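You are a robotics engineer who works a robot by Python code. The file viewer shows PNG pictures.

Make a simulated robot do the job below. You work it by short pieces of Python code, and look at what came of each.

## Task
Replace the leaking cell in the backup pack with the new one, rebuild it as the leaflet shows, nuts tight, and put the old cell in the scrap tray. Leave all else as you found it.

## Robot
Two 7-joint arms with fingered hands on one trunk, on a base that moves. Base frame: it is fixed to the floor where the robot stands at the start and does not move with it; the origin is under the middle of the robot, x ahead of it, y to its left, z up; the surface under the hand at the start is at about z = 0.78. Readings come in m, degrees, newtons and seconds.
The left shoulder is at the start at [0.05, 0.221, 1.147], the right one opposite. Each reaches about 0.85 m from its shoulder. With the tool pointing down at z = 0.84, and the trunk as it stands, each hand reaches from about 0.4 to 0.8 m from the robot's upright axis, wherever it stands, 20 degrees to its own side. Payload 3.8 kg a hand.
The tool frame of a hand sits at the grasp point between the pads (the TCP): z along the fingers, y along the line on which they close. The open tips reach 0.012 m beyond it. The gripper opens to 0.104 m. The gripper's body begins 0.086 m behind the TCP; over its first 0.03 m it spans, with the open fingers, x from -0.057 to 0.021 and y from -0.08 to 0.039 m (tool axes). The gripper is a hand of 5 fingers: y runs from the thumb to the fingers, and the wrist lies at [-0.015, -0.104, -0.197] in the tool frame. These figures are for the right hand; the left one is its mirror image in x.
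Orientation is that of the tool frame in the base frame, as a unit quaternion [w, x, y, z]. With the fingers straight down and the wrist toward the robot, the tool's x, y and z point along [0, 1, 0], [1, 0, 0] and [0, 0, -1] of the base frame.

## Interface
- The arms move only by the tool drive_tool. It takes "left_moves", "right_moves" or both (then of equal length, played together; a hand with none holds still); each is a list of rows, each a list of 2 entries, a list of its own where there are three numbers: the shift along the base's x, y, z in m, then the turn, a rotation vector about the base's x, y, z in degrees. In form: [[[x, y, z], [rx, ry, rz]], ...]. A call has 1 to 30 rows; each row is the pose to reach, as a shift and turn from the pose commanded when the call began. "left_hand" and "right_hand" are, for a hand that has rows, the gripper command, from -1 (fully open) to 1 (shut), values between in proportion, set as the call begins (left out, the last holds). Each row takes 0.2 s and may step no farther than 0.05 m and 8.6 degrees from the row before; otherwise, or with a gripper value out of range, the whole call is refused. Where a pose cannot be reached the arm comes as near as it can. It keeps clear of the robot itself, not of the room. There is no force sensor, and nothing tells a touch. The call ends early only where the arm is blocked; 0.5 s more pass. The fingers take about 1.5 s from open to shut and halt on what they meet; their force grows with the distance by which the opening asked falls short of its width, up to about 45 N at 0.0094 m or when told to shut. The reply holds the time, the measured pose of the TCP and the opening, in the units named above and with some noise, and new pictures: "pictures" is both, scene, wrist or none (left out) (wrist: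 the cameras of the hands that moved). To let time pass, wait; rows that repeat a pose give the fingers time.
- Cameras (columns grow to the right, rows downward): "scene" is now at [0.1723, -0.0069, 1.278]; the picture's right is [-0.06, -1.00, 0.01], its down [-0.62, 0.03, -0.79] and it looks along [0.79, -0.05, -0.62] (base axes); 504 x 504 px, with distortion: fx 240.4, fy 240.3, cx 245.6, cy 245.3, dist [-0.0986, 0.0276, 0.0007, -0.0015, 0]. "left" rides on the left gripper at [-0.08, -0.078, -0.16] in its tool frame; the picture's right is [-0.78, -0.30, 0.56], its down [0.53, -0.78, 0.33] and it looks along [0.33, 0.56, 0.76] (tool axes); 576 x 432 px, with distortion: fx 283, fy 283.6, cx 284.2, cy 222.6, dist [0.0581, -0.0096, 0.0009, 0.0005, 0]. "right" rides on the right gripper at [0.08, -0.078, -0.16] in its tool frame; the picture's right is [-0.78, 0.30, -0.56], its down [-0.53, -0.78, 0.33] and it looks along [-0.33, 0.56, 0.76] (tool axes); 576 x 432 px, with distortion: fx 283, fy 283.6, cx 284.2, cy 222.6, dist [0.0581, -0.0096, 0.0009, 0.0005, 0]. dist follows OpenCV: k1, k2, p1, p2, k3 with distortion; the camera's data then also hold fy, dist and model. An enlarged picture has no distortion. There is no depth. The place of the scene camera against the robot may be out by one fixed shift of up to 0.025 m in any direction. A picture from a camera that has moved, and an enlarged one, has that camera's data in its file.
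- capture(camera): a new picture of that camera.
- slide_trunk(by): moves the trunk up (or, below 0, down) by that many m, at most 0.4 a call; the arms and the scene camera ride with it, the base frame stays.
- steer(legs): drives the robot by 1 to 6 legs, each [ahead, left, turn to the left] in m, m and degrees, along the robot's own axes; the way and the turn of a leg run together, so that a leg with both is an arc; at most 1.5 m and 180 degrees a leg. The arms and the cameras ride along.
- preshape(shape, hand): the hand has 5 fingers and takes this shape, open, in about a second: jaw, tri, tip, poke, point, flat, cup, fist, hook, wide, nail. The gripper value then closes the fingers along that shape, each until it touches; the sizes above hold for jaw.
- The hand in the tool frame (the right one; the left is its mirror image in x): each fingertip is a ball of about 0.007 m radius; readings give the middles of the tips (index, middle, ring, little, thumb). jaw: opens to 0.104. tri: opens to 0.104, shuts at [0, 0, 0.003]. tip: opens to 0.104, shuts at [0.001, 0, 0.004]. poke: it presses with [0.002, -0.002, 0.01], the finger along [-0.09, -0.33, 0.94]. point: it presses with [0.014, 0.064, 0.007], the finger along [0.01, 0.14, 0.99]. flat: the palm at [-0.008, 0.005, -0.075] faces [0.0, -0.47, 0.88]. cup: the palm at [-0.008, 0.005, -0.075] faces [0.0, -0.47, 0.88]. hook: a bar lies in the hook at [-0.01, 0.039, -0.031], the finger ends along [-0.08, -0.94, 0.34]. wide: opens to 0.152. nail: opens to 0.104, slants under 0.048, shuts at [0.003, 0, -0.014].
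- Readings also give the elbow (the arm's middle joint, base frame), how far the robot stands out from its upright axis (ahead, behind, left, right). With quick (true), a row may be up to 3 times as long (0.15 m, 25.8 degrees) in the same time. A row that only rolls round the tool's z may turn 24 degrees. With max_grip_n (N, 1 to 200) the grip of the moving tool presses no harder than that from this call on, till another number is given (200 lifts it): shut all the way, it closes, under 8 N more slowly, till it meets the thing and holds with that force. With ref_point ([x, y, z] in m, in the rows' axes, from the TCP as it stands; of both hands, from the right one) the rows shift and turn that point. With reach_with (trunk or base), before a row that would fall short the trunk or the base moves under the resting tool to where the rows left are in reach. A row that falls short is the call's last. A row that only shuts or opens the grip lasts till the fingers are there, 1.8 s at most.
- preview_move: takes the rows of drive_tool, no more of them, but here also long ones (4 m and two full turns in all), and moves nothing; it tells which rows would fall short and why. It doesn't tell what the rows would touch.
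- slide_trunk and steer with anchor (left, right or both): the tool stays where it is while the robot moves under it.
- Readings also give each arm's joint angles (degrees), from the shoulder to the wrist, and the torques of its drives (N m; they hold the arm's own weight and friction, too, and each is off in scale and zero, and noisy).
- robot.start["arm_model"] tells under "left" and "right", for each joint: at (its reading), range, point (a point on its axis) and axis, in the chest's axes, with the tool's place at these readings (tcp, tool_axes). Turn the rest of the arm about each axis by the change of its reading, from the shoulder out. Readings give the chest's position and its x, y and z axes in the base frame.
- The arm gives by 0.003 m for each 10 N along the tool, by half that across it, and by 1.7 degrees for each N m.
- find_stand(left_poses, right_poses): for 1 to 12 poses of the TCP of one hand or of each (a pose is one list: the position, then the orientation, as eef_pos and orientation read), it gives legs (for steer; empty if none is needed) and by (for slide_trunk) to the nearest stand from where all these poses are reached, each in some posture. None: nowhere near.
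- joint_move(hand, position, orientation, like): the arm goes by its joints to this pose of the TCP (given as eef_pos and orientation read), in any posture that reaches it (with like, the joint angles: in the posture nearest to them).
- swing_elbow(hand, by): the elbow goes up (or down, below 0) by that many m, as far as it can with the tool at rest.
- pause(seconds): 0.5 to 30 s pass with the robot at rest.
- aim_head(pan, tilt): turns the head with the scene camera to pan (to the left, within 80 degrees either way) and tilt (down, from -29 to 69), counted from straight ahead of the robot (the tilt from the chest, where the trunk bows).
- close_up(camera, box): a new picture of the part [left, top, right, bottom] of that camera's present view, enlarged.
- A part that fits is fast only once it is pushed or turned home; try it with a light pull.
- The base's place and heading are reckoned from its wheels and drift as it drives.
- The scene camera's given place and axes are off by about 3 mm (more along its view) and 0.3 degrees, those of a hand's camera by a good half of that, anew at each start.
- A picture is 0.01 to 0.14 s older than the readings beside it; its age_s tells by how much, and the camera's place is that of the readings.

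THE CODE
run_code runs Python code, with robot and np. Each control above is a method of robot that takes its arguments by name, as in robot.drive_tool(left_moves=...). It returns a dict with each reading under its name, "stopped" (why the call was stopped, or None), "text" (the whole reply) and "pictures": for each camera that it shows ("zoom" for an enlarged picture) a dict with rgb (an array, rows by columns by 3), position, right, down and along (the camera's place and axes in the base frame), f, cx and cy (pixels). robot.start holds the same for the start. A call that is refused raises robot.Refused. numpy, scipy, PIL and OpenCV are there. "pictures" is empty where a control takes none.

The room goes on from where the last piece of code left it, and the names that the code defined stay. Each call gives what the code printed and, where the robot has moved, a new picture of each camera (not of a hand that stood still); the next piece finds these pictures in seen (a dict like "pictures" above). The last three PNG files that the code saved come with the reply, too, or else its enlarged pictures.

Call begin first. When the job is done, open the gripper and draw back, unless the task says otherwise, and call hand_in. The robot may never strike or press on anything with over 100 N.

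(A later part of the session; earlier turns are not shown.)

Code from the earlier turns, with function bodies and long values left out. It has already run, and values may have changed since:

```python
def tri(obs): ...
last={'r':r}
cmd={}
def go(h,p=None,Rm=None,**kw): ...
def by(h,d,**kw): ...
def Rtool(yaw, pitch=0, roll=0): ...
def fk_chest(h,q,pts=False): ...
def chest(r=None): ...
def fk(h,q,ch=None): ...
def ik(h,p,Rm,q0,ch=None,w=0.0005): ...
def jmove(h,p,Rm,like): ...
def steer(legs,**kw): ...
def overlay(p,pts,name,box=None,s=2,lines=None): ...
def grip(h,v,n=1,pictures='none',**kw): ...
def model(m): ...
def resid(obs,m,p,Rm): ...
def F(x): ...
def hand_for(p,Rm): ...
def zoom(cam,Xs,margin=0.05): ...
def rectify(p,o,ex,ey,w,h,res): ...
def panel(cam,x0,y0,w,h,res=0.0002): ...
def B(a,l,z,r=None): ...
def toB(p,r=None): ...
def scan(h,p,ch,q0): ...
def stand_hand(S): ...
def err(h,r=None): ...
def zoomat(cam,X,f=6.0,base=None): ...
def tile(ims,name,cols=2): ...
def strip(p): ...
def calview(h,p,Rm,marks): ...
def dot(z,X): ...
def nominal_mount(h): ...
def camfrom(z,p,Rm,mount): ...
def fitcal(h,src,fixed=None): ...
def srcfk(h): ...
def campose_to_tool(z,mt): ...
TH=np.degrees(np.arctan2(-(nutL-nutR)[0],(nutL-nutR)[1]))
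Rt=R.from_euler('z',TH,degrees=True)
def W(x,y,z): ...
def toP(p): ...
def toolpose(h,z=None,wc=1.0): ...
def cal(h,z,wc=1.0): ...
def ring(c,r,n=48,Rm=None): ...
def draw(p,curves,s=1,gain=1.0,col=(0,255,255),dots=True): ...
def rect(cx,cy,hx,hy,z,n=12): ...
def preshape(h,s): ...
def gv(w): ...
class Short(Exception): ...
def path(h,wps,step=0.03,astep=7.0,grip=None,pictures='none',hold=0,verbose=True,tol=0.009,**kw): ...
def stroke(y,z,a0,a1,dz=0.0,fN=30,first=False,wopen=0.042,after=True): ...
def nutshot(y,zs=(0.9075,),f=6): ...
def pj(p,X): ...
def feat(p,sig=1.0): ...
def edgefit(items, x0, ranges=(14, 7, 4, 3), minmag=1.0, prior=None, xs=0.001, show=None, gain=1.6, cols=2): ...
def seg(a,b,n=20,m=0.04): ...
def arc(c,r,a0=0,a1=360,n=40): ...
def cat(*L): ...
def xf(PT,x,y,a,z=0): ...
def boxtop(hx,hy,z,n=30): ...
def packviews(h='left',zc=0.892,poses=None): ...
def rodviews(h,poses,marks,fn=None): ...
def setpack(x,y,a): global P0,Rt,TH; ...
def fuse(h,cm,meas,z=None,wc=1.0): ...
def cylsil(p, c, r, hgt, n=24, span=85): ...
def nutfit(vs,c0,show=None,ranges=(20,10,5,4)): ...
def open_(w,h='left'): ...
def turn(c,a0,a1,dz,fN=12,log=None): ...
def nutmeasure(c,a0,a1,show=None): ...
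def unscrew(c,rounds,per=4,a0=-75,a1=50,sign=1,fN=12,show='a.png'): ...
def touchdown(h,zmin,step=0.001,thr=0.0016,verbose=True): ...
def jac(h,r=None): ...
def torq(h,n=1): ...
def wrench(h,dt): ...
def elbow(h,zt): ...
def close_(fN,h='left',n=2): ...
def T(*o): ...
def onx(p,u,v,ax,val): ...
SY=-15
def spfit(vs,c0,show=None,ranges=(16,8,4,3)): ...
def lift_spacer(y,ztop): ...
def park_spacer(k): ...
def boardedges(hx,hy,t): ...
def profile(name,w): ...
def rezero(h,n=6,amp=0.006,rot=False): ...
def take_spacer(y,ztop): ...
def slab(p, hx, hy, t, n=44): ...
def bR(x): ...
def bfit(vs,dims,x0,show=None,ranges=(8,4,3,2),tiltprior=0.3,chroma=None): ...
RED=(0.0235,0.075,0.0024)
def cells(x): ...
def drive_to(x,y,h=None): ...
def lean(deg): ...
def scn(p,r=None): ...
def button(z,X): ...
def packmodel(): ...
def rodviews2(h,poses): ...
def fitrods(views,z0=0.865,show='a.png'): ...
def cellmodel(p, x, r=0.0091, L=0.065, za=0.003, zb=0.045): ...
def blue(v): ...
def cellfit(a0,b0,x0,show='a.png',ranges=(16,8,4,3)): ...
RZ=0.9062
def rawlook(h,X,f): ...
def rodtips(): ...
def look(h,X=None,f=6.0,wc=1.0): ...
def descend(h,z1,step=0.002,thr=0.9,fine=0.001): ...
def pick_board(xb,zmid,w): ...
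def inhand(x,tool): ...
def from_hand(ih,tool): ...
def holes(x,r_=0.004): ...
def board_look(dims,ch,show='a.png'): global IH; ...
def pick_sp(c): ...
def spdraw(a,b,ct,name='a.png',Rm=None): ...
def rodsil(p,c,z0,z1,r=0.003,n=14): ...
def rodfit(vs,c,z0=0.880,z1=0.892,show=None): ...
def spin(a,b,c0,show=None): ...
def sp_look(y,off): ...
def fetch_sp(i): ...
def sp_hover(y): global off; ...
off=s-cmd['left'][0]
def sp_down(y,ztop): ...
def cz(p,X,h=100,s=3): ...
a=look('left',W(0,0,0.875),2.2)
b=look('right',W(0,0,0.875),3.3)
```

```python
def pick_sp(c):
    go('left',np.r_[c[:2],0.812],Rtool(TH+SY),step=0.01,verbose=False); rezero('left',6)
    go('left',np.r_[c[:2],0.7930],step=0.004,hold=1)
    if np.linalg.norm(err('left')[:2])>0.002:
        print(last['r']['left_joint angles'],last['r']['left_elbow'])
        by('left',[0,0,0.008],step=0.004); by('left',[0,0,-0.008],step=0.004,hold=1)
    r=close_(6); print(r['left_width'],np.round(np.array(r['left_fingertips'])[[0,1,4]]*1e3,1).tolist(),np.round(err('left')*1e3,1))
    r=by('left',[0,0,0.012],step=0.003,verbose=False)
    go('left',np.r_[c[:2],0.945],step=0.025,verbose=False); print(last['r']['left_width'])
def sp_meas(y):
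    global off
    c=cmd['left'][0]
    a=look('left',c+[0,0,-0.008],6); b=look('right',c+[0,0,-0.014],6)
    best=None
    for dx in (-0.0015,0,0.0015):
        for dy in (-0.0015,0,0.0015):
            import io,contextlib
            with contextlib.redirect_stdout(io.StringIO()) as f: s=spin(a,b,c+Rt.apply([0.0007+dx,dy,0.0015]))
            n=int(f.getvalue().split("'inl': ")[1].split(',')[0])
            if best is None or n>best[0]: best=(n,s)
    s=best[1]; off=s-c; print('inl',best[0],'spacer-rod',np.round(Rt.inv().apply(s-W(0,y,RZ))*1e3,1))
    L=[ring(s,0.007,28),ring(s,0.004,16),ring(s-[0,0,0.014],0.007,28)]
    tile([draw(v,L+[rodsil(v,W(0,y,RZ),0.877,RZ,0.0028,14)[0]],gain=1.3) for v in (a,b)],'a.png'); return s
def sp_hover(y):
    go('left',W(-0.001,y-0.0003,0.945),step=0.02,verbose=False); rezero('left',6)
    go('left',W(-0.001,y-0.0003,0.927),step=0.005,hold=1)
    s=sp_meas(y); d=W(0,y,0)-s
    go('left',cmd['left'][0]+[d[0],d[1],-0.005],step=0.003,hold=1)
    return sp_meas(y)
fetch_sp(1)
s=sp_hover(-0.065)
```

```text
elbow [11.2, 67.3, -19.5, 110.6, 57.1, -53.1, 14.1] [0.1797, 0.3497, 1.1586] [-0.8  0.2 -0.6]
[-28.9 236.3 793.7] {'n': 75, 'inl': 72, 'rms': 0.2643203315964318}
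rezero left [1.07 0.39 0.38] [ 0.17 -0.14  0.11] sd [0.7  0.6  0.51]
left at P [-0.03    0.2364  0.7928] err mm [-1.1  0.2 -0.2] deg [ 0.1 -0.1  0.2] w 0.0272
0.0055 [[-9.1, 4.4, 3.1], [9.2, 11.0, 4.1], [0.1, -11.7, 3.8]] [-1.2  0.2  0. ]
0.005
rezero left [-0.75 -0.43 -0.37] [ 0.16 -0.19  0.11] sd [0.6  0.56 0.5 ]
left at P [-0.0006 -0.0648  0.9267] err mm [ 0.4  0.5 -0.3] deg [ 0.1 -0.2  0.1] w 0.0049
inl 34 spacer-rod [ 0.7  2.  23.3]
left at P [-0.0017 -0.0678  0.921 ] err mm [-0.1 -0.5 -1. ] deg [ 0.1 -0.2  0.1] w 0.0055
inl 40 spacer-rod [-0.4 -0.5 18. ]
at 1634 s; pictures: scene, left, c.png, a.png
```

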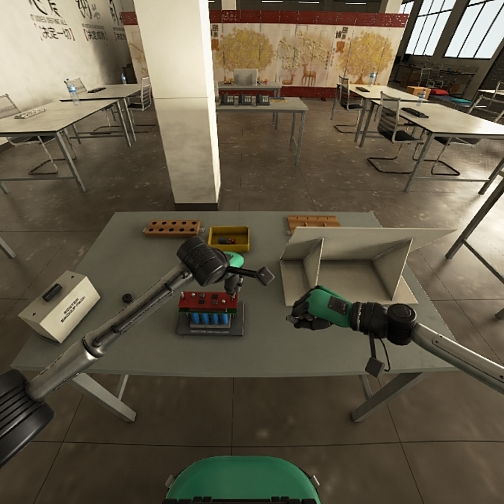

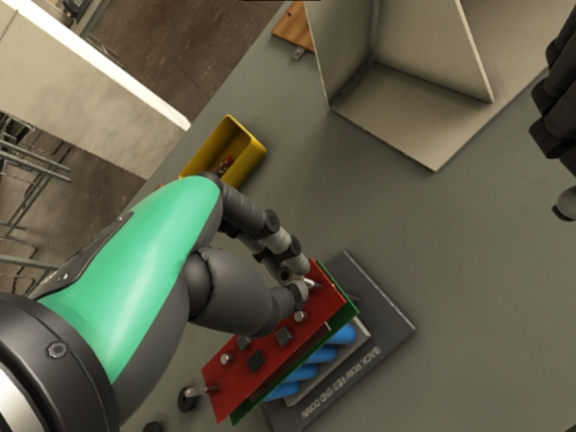

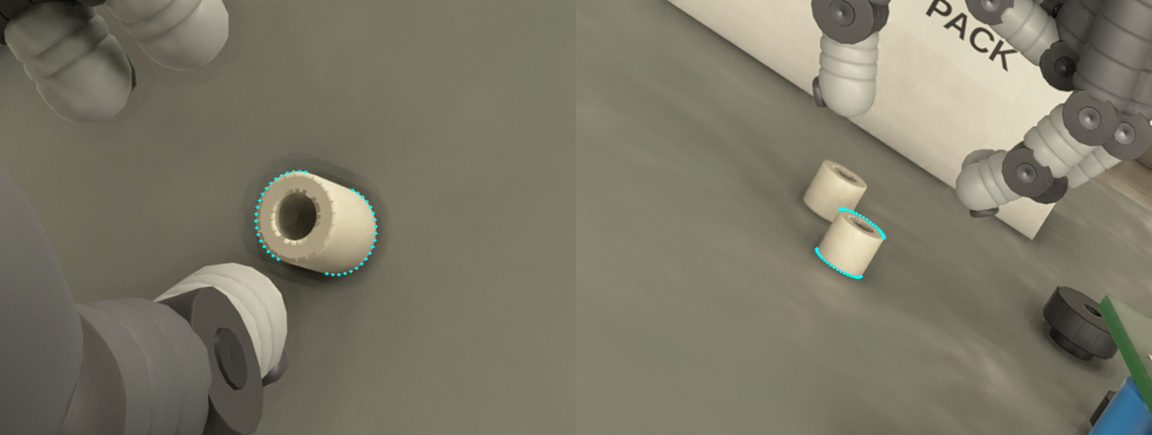

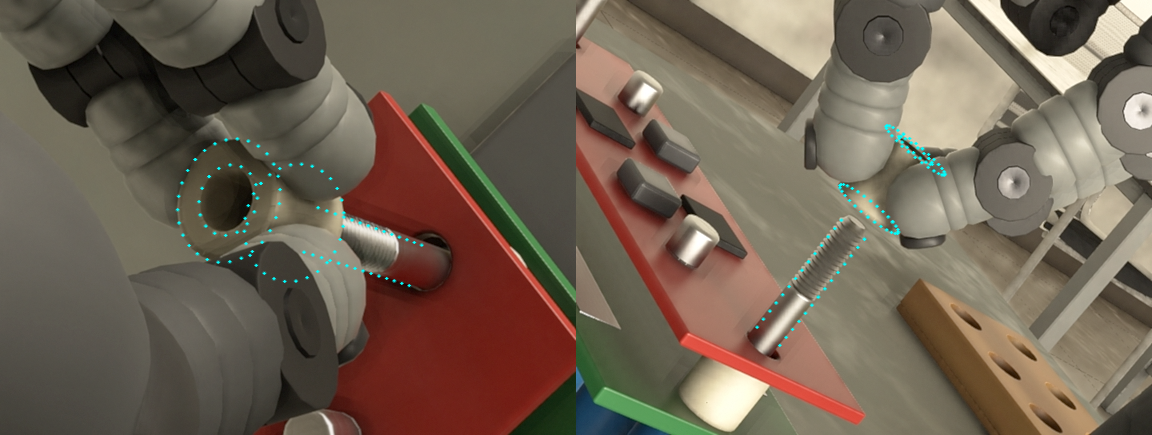

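```python
by('left',Rt.apply([0.0003,0.0004,0]),verbose=False)
o=descend('left',0.912,step=0.002)
c=cmd['left'][0]
a=look('left',c+[0,0,-0.008],6); b=look('right',c+[0,0,-0.010],6)
spdraw(a,b,c+off,'b.png'); print(last['r']['left_width'])
o=descend('left',0.899,step=0.002)
c=cmd['left'][0]
a=look('left',c+[0,0,-0.008],6); b=look('right',c+[0,0,-0.010],6)
spdraw(a,b,c+off,'a.png'); print(last['r']['left_width'])
```

```text
[(919.5, -0.3, -0.3), (917.5, 0.4, -0.6), (915.5, 1.0, -0.5), (913.5, 0.4, -0.5), (912.0, 1.0, -0.5)]
0.0056
force stop
[(909.5, 1.3, -0.4), (907.5, 0.1, -0.9), (905.5, 1.5, 0.2), (903.5, 0.2, -0.1), (901.5, 1.1, -1.3), (899.5, 1.8, -2.0), (899.0, 1.9, -4.6)]
0.005
at 1644 s; pictures: scene, left, b.png, a.png
```

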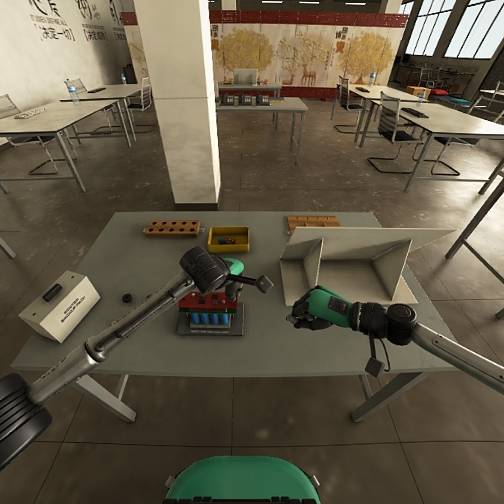

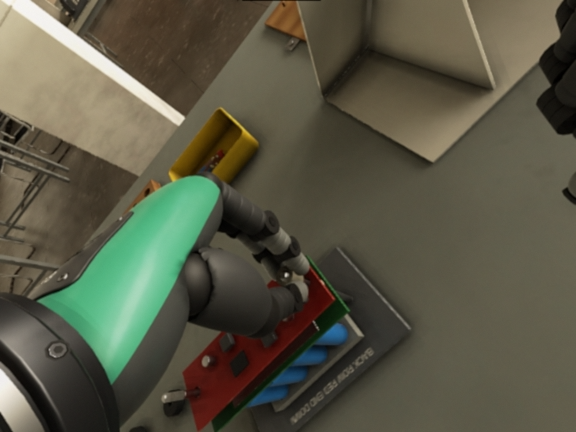

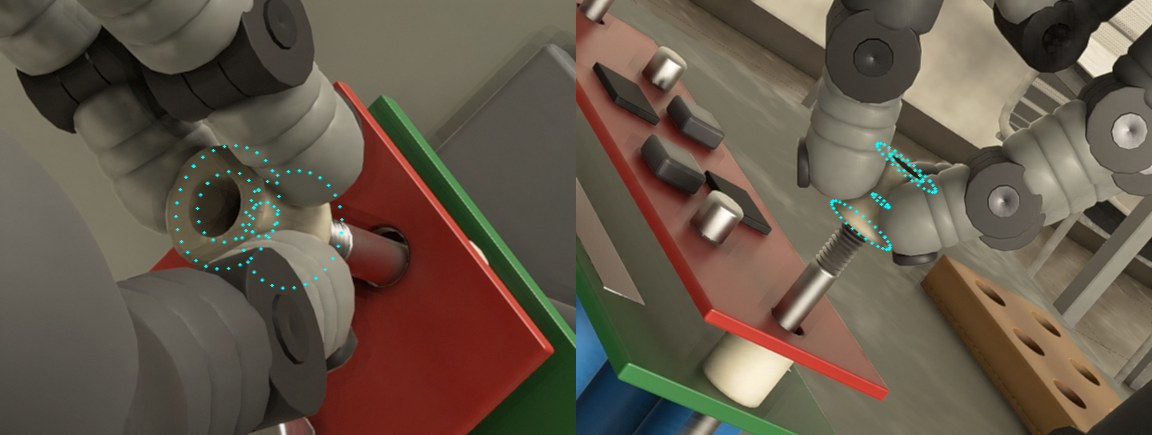

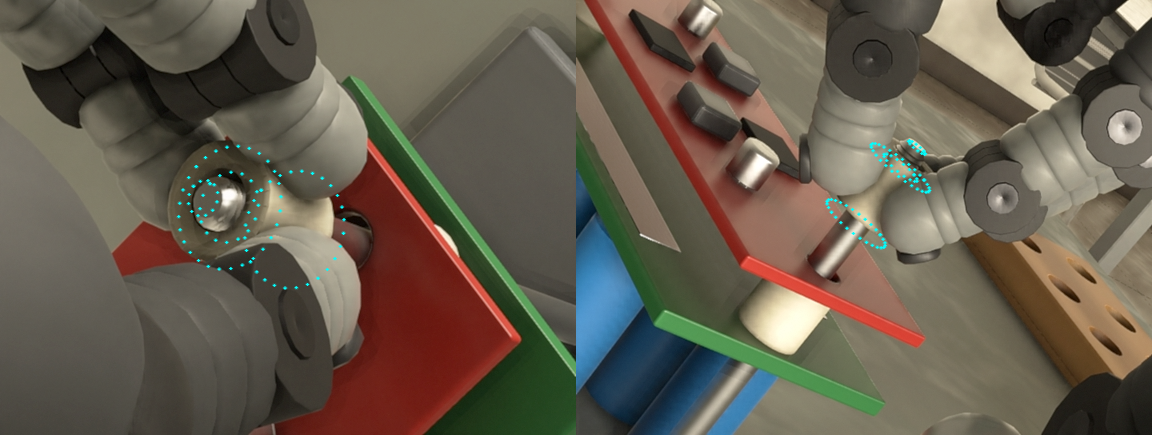

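```python
by('left',[0,0,0.004],step=0.002,verbose=False)
c=cmd['left'][0]
a=look('left',c+[0,0,-0.004],6); b=look('right',c+[0,0,-0.006],6)
by('left',Rt.apply([-0.0006,0.0006,0]),verbose=False,hold=1)
c=cmd['left'][0]
a2=look('left',c+[0,0,-0.004],6); b2=look('right',c+[0,0,-0.006],6)
X=W(0,-0.065,0.898)
tile([cz(a,X,100,3),cz(b,X,75,4),cz(a2,X,100,3),cz(b2,X,75,4)],'a.png',2)
```

```text
at 1646 s; pictures: scene, a.png
```

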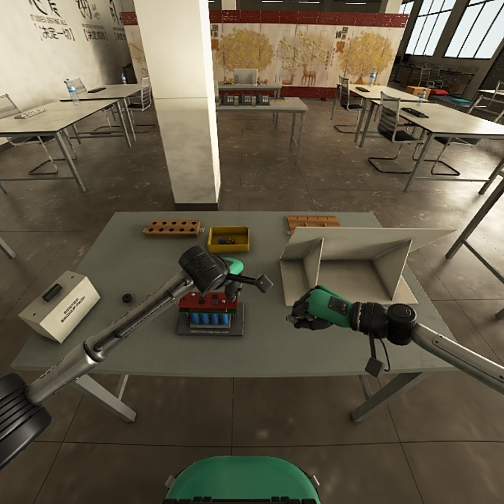

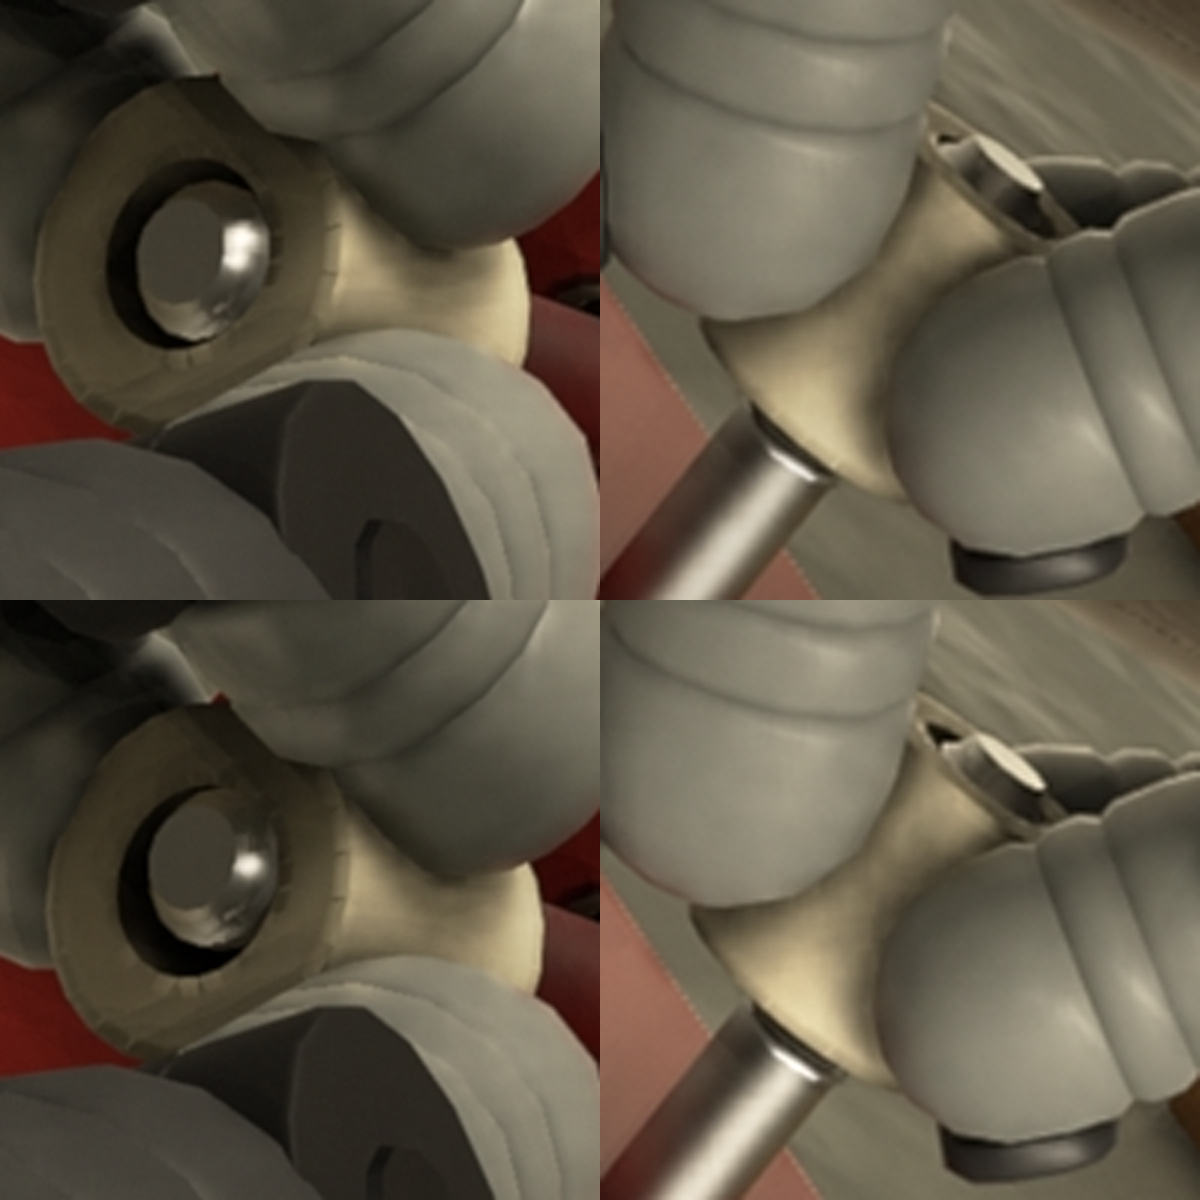

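```python
by('left',Rt.apply([-0.0001,-0.0010,0]),verbose=False,hold=1)
c=cmd['left'][0]
a=look('left',c+[0,0,-0.004],6); b=look('right',c+[0,0,-0.006],6)
o=descend('left',0.895,step=0.0015)
c=cmd['left'][0]
a2=look('left',c+[0,0,-0.004],6); b2=look('right',c+[0,0,-0.006],6)
X2=c+[0,0,-0.004]
tile([cz(a,X,100,3),cz(b,X,75,4),cz(a2,X2,100,3),cz(b2,X2,75,4)],'a.png',2); print(last['r']['left_width'])
```

```text
[(901.0, 0.6, -0.9), (899.5, 1.3, -0.7), (898.0, 0.2, -0.7), (896.5, -0.5, -0.3), (895.0, 0.9, 0.1)]
0.0046
at 1651 s; pictures: scene, left, a.png
```

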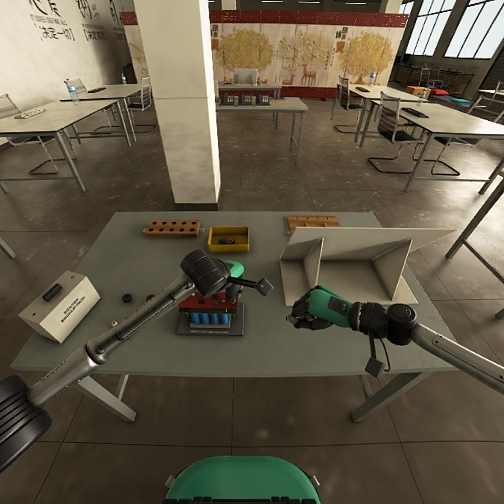

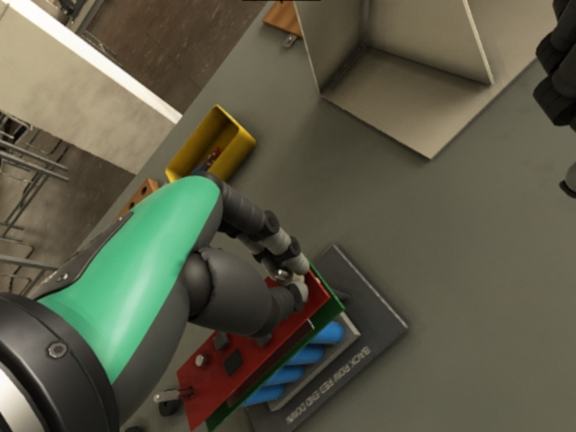

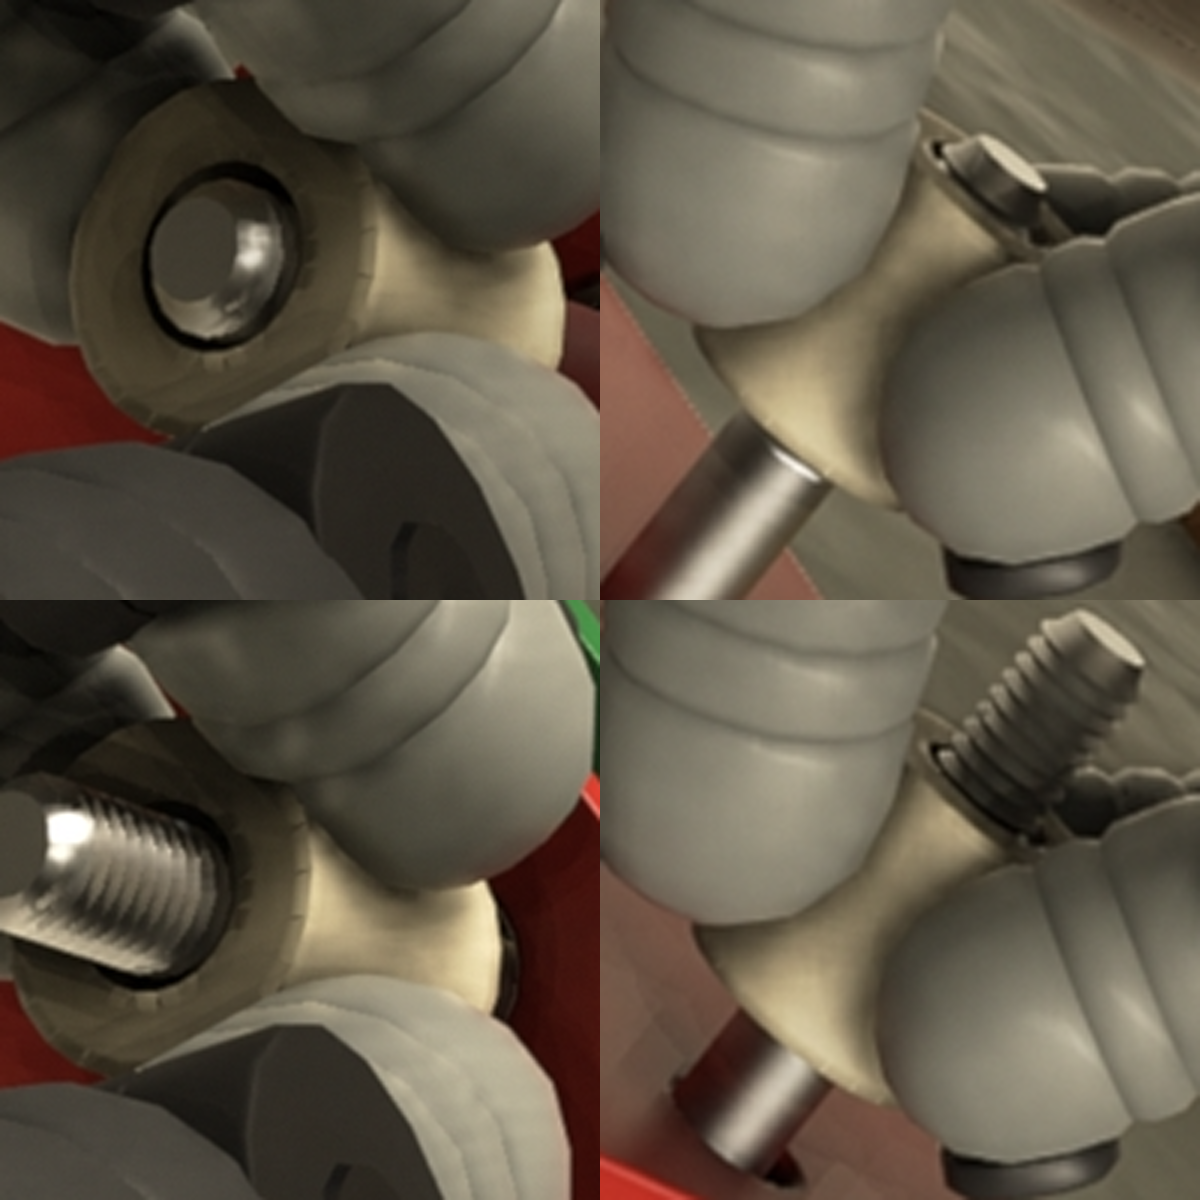

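```python
def sp_release(y,ztop,name='b.png'):
    o=descend('left',ztop-0.0015,step=0.0015)
    c=cmd['left'][0]
    open_(0.028);open_(0.028)
    go('left',np.r_[c[:2],0.945],step=0.008)
    a=look('left',c,6); b=look('right',c,6)
    spdraw(a,b,W(0,y,ztop),name)
sp_release(-0.065,0.8895)
fetch_sp(0)
s=sp_hover(0.065)
```

```text
[(893.0, 0.9, -0.8), (891.5, -0.4, -1.0), (890.0, 0.7, -0.5), (888.5, 0.9, -1.0), (888.0, 1.4, 0.4)]
left at P [-0.001  -0.0668  0.9447] err mm [ 1.1  0.3 -0.3] deg [ 0.2 -0.3  0.1] w 0.0281
[-28.5 273.9 793.7] {'n': 69, 'inl': 67, 'rms': 0.3570659573505347}
rezero left [0.18 0.2  0.2 ] [ 0.08 -0.01  0.1 ] sd [0.4  0.21 0.67]
left at P [-0.0289  0.2739  0.7939] err mm [-0.4  0.1  0.9] deg [0.  0.  0.1] w 0.0283
0.0043 [[-8.7, 7.5, 4.7], [9.0, 9.0, 3.8], [0.0, -12.0, 3.2]] [-0.5 -0.   1. ]
0.0045
rezero left [0.4  0.34 0.07] [ 0.07 -0.07  0.1 ] sd [0.44 0.66 0.62]
left at P [-0.0011  0.0646  0.9259] err mm [-0.1 -0.1 -1.1] deg [ 0.1 -0.1  0.1] w 0.0039
inl 50 spacer-rod [-0.4  0.3 20.8]
left at P [-0.001   0.064   0.9234] err mm [-0.4 -0.4  1.4] deg [-0.1 -0.1  0.1] w 0.005
inl 38 spacer-rod [ 0.1 -1.2 17.4]
at 1681 s; pictures: scene, left, b.png, c.png, a.png
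```

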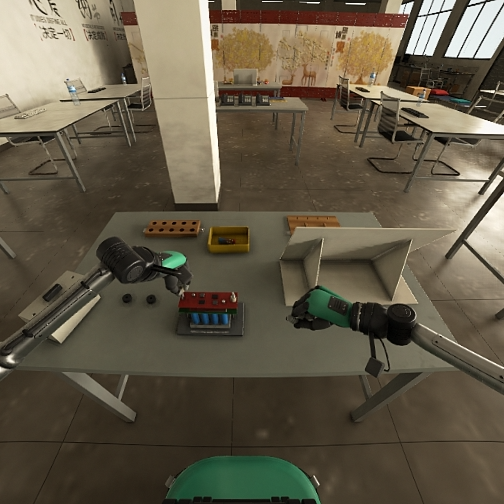

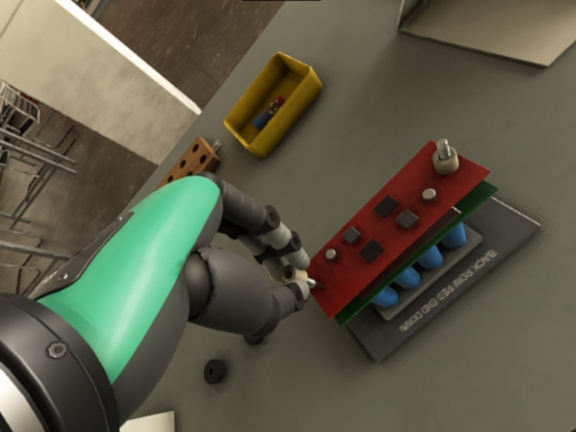

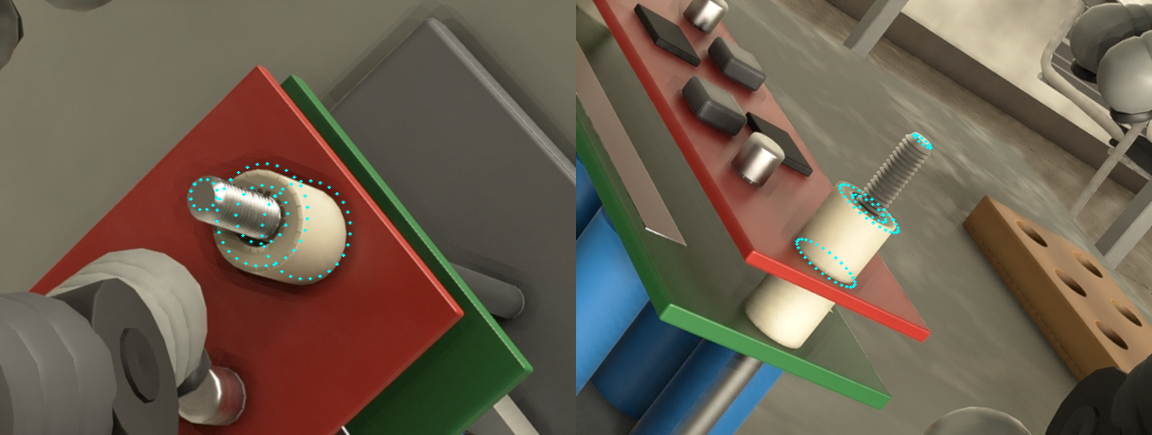

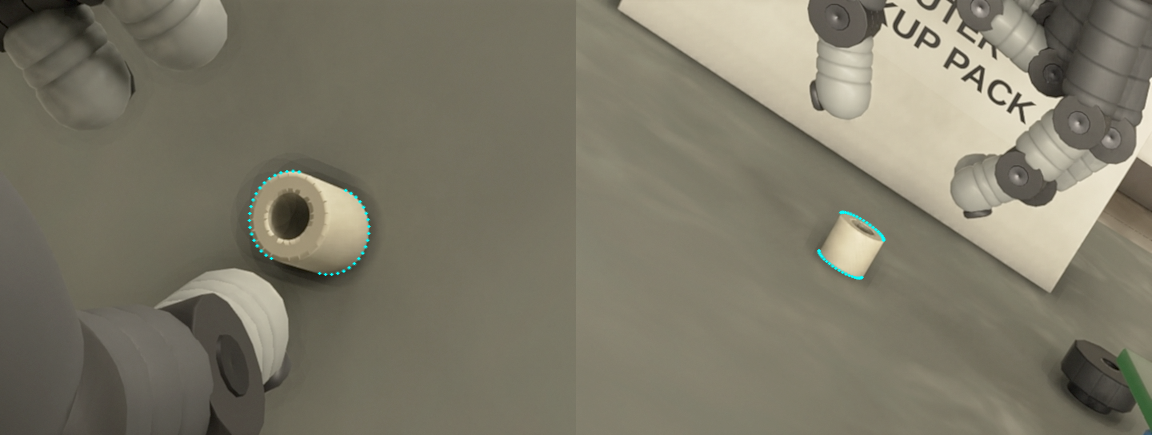

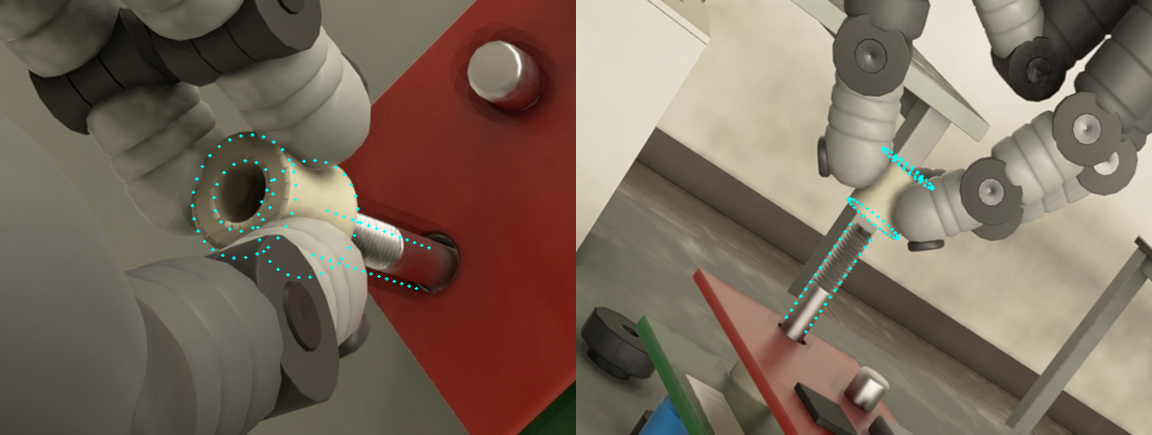

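```python
by('left',Rt.apply([0.0,0.0005,0]),verbose=False)
o=descend('left',0.9045,step=0.002)
c=cmd['left'][0]
a=look('left',c+[0,0,-0.004],6); b=look('right',c+[0,0,-0.006],6)
X=W(0,0.065,0.899)
tile([cz(a,X,100,3),cz(b,X,75,4)],'a.png',2); print(last['r']['left_width'])
```

```text
[(919.5, -0.0, -1.2), (917.5, -0.4, -1.0), (915.5, 1.0, -0.5), (913.5, 0.7, -1.1), (911.5, -0.7, -1.2), (909.5, 1.0, 0.2), (907.5, 0.8, -1.1), (905.5, 0.8, -0.8), (904.5, 0.2, -1.0)]
0.0038
at 1688 s; pictures: scene, left, a.png
```

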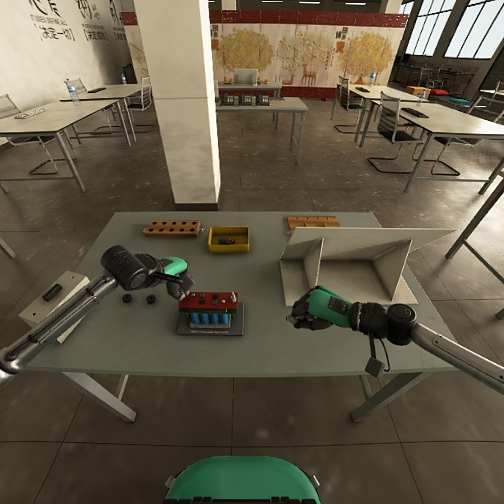

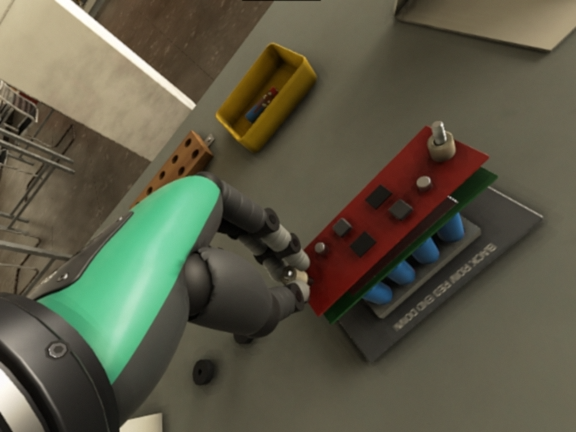

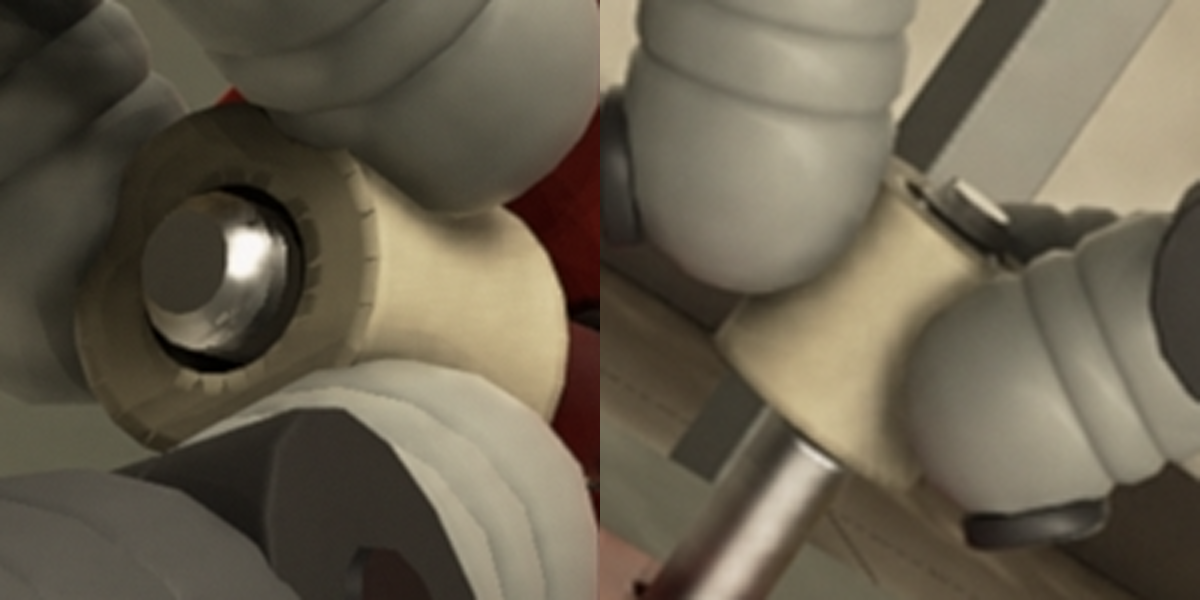

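```python
o=descend('left',0.894,step=0.0015)
print(last['r']['left_width'])
if cmd['left'][0][2]<0.8941 and last['r']['left_width']>0.002:
    sp_release(0.065,0.8903,'a.png')
```

```text
[(902.5, 0.5, -0.9), (901.0, -0.2, -1.0), (899.5, -0.8, 0.2), (898.0, 1.3, -0.9), (896.5, 0.4, -0.2), (895.0, 0.7, -1.0), (894.0, 0.2, -2.0)]
0.0038
[(892.0, 0.3, -1.1), (890.5, 1.6, -1.1), (889.0, 0.5, -0.6), (888.8, 0.7, -1.3)]
left at P [0.0003 0.0643 0.9452] err mm [ 0.8 -0.7  0.2] deg [ 0.1 -0.1  0.1] w 0.0256
at 1700 s; pictures: scene, left, a.png
```

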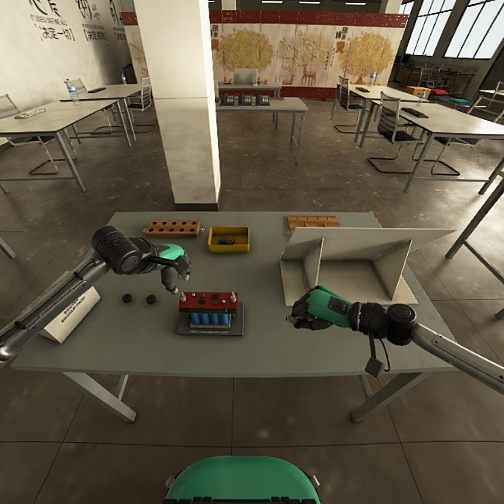

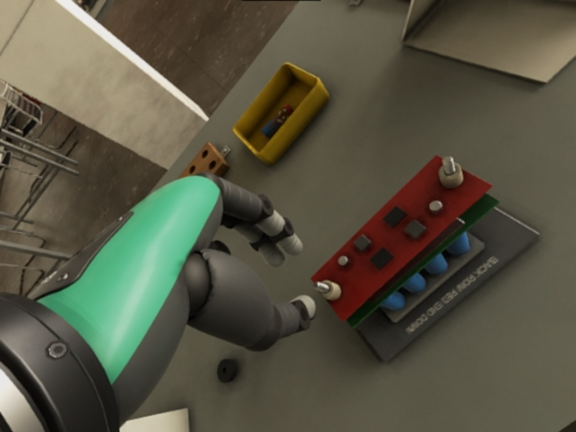

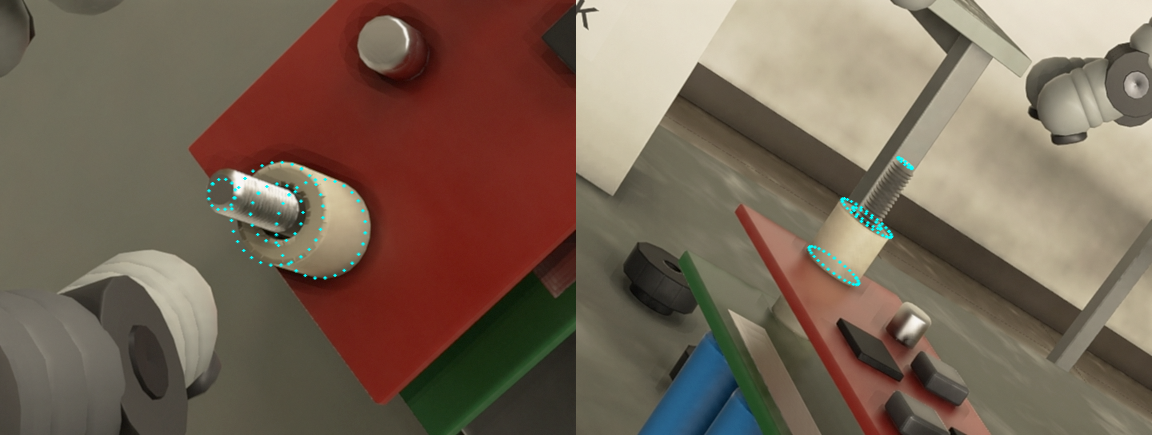

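```python
go('left',W(0,0.065,1.0),verbose=False)
go('left',W(-0.0007,0.4203,1.0),Rtool(TH+70),grip=gv(0.034),verbose=False)
elbow('left',1.15)
b=look('right',W(0,0,0.85),2.6); z=zoomat('scene',W(0,0,0.84),6)
tile([draw(b,[],gain=1.2),draw(z,[],gain=1.4)],'b.png')
CV=W(-0.0007,0.4203,0.884)
go('left',W(-0.0007,0.4203,0.96),Rtool(TH+70),hold=1)
a1=look('left',CV,1.5)
go('left',W(-0.0007,0.4203,0.96),Rtool(TH+100),hold=1)
a2=look('left',CV,1.5)
go('left',W(-0.0007,0.4203,0.94),Rtool(TH+45),hold=1)
a3=look('left',CV,1.5)
bt=xf(boxtop(0.0385,0.0811,0.884),CV[0],CV[1],np.radians(TH+70))
tile([draw(v,[bt[0]],gain=1.2) for v in (a1,a2,a3)],'a.png')
```

```text
left at P [-0.001   0.4199  0.9602] err mm [-0.4 -0.3  0.2] deg [-0.  -0.1 -0.1] w 0.0307
left at P [-0.001   0.4202  0.9603] err mm [-0.4 -0.   0.3] deg [-0.1  0.1 -0.2] w 0.0307
left at P [-0.0005  0.4198  0.9398] err mm [ 0.1 -0.5 -0.2] deg [ 0.   0.1 -0.2] w 0.0307
at 1709 s; pictures: scene, left, b.png, a.png
```

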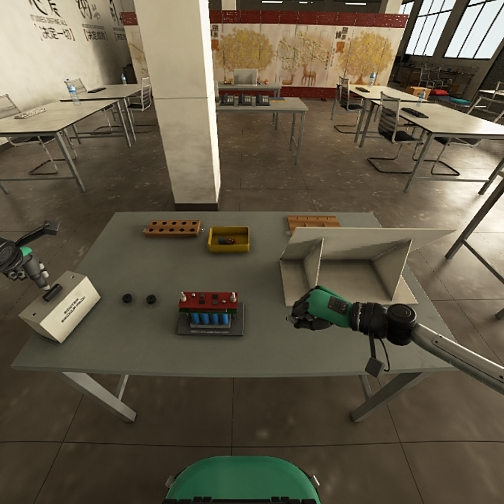

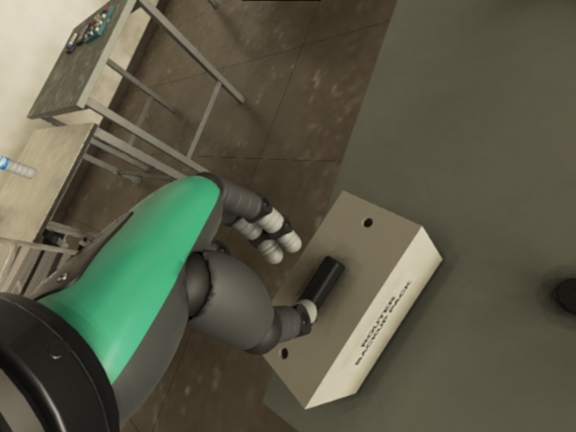

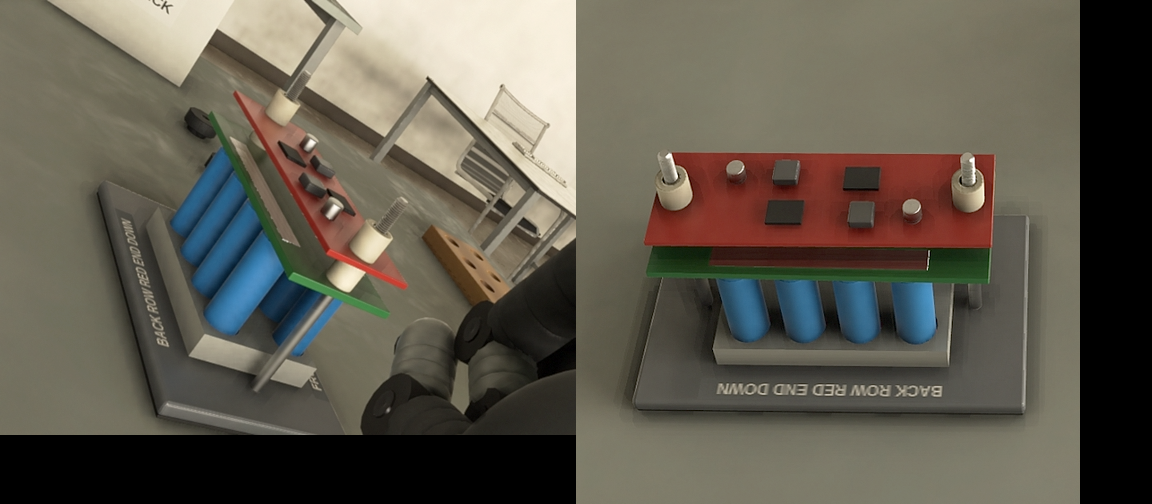

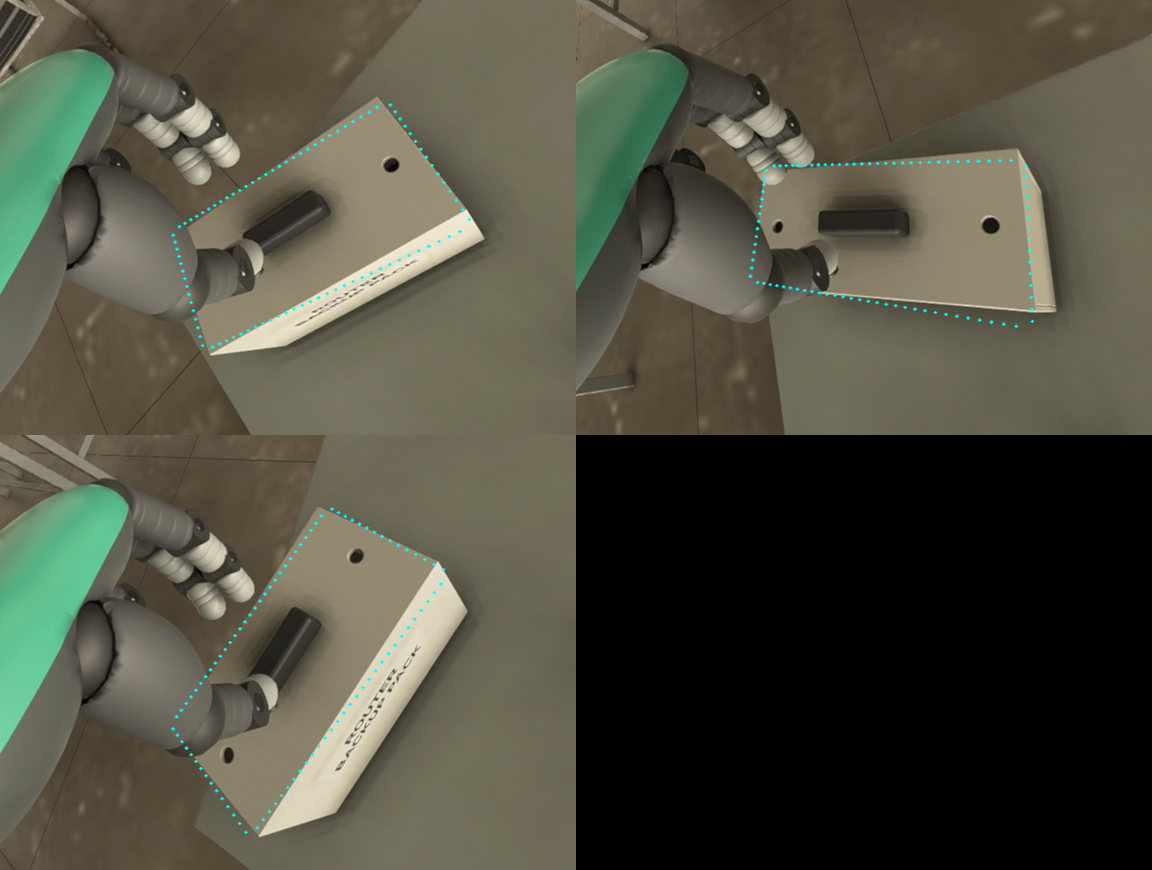

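```python
HX,HY=0.0385,0.0811
def covmodel(): return cat(boxtop(HX,HY,0),arc([0,0.065,0],0.004,0,360,14),arc([0,-0.065,0],0.004,0,360,14))
def cfit(items,x0,show=None,ranges=(10,6,4,3),tiltprior=1.0):
    its=[]
    for v,base in items:
        def fn(x,base=base):
            M=bR(x).as_matrix(); return base[0]@M.T+x[:3],base[1]@M.T
        its.append((v,fn,0))
    x,info=edgefit(its,x0,xs=[1e-3]*3+[1e-2]*3,ranges=ranges,show=show,minmag=1.5,gain=1.2,prior=lambda x:np.degrees(x[4:6]-np.array(x0[4:6]))*tiltprior)
    print('cover',np.round(toP(x[:3])*1e3,1),'yaw',np.round(np.degrees(x[3])-TH,2),'tilt',np.round(np.degrees(x[4:]),2),info); return x
cm=covmodel()
xc=cfit([(a1,cm),(a2,cm),(a3,cm)],np.r_[CV,np.radians(TH+73.5),0,0],'a.png',tiltprior=5)
hR_=tri([a1,a2,a3],[(391,165),(414.5,225.5),(355.5,120.5)]) if False else None
```

```text
cover [ -0.4 422.1 883.6] yaw 73.28 tilt [-1.16  2.17] {'n': 258, 'inl': 218, 'rms': 0.4391328580793634}
at 1709 s; pictures: a.png
```

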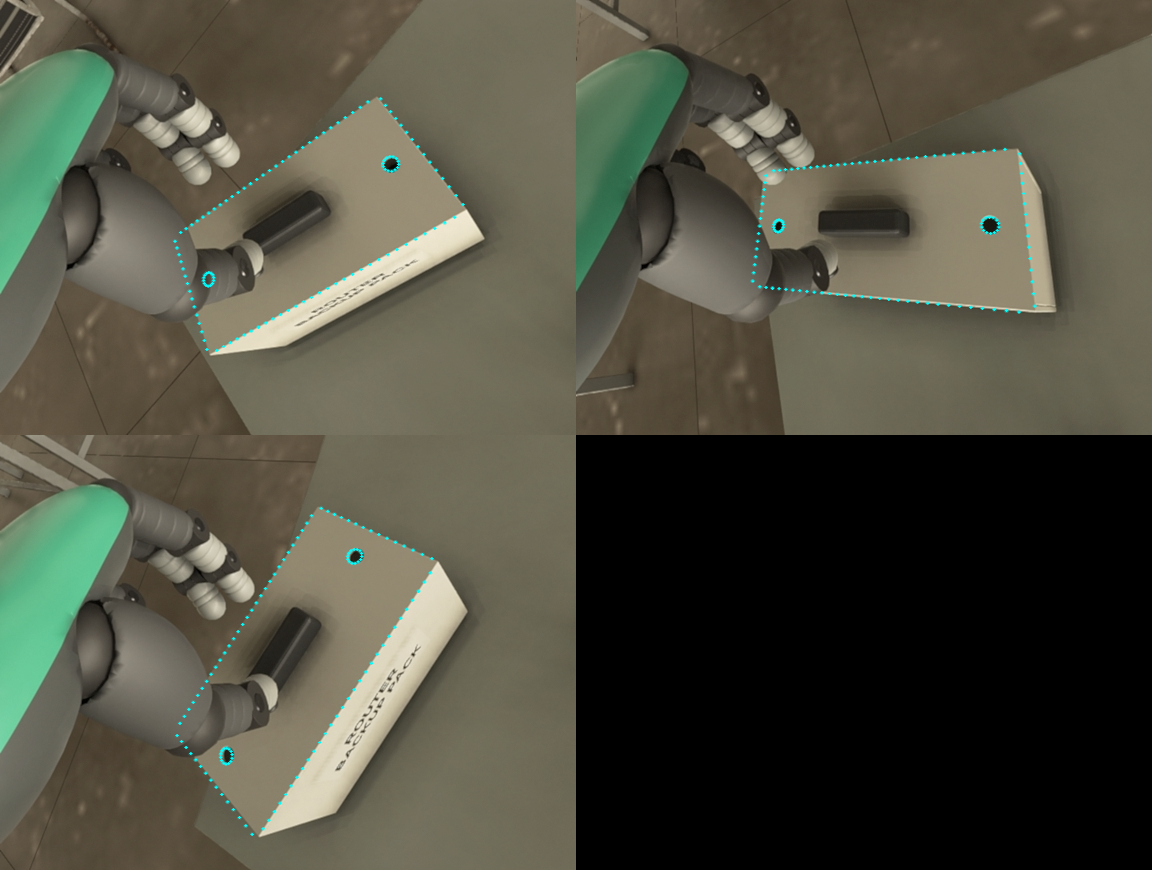

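```python
xc=cfit([(a1,cm),(a2,cm),(a3,cm)],np.r_[xc[:4],0,0],None,tiltprior=100,ranges=(5,4,3))
go('left',np.r_[xc[:2],0.92],Rtool(np.degrees(xc[3])),step=0.01,grip=gv(0.036),verbose=False); rezero('left',6)
go('left',np.r_[xc[:2],0.8965],step=0.004,hold=1)
r=close_(18); print(r['left_width'],np.round(np.array(r['left_fingertips'])[[0,1,4]]*1e3,1).tolist(),np.round(err('left')*1e3,1))
by('left',[0,0,0.015],step=0.003,hold=2)
c=cmd['left'][0]
a=look('left',c+[0,0,-0.013],1.2); b=look('right',c+[0,0,-0.06],4); z=zoomat('scene',c+[0,0,-0.06],4)
tile([a,b,z],'a.png')
```

```text
cover [ -0.6 422.3 882.6] yaw 73.3 tilt [-0.  0.] {'n': 239, 'inl': 184, 'rms': 0.5542928324755673}
rezero left [-0.45 -0.7   0.08] [-0.11 -0.17 -0.32] sd [0.76 0.46 0.9 ]
left at P [-0.0009  0.4227  0.8959] err mm [-0.2  0.4 -0.6] deg [-0.  -0.1 -0.3] w 0.0329
0.0055 [[-9.2, 8.3, 4.7], [8.3, 9.0, 3.9], [0.0, -14.9, 2.3]] [-0.1 -0.1 -0.2]
left at P [0.0001 0.423  0.9107] err mm [ 0.8  0.7 -0.8] deg [-0.1 -0.1 -0.2] w 0.0063
at 1719 s; pictures: scene, left, a.png
```

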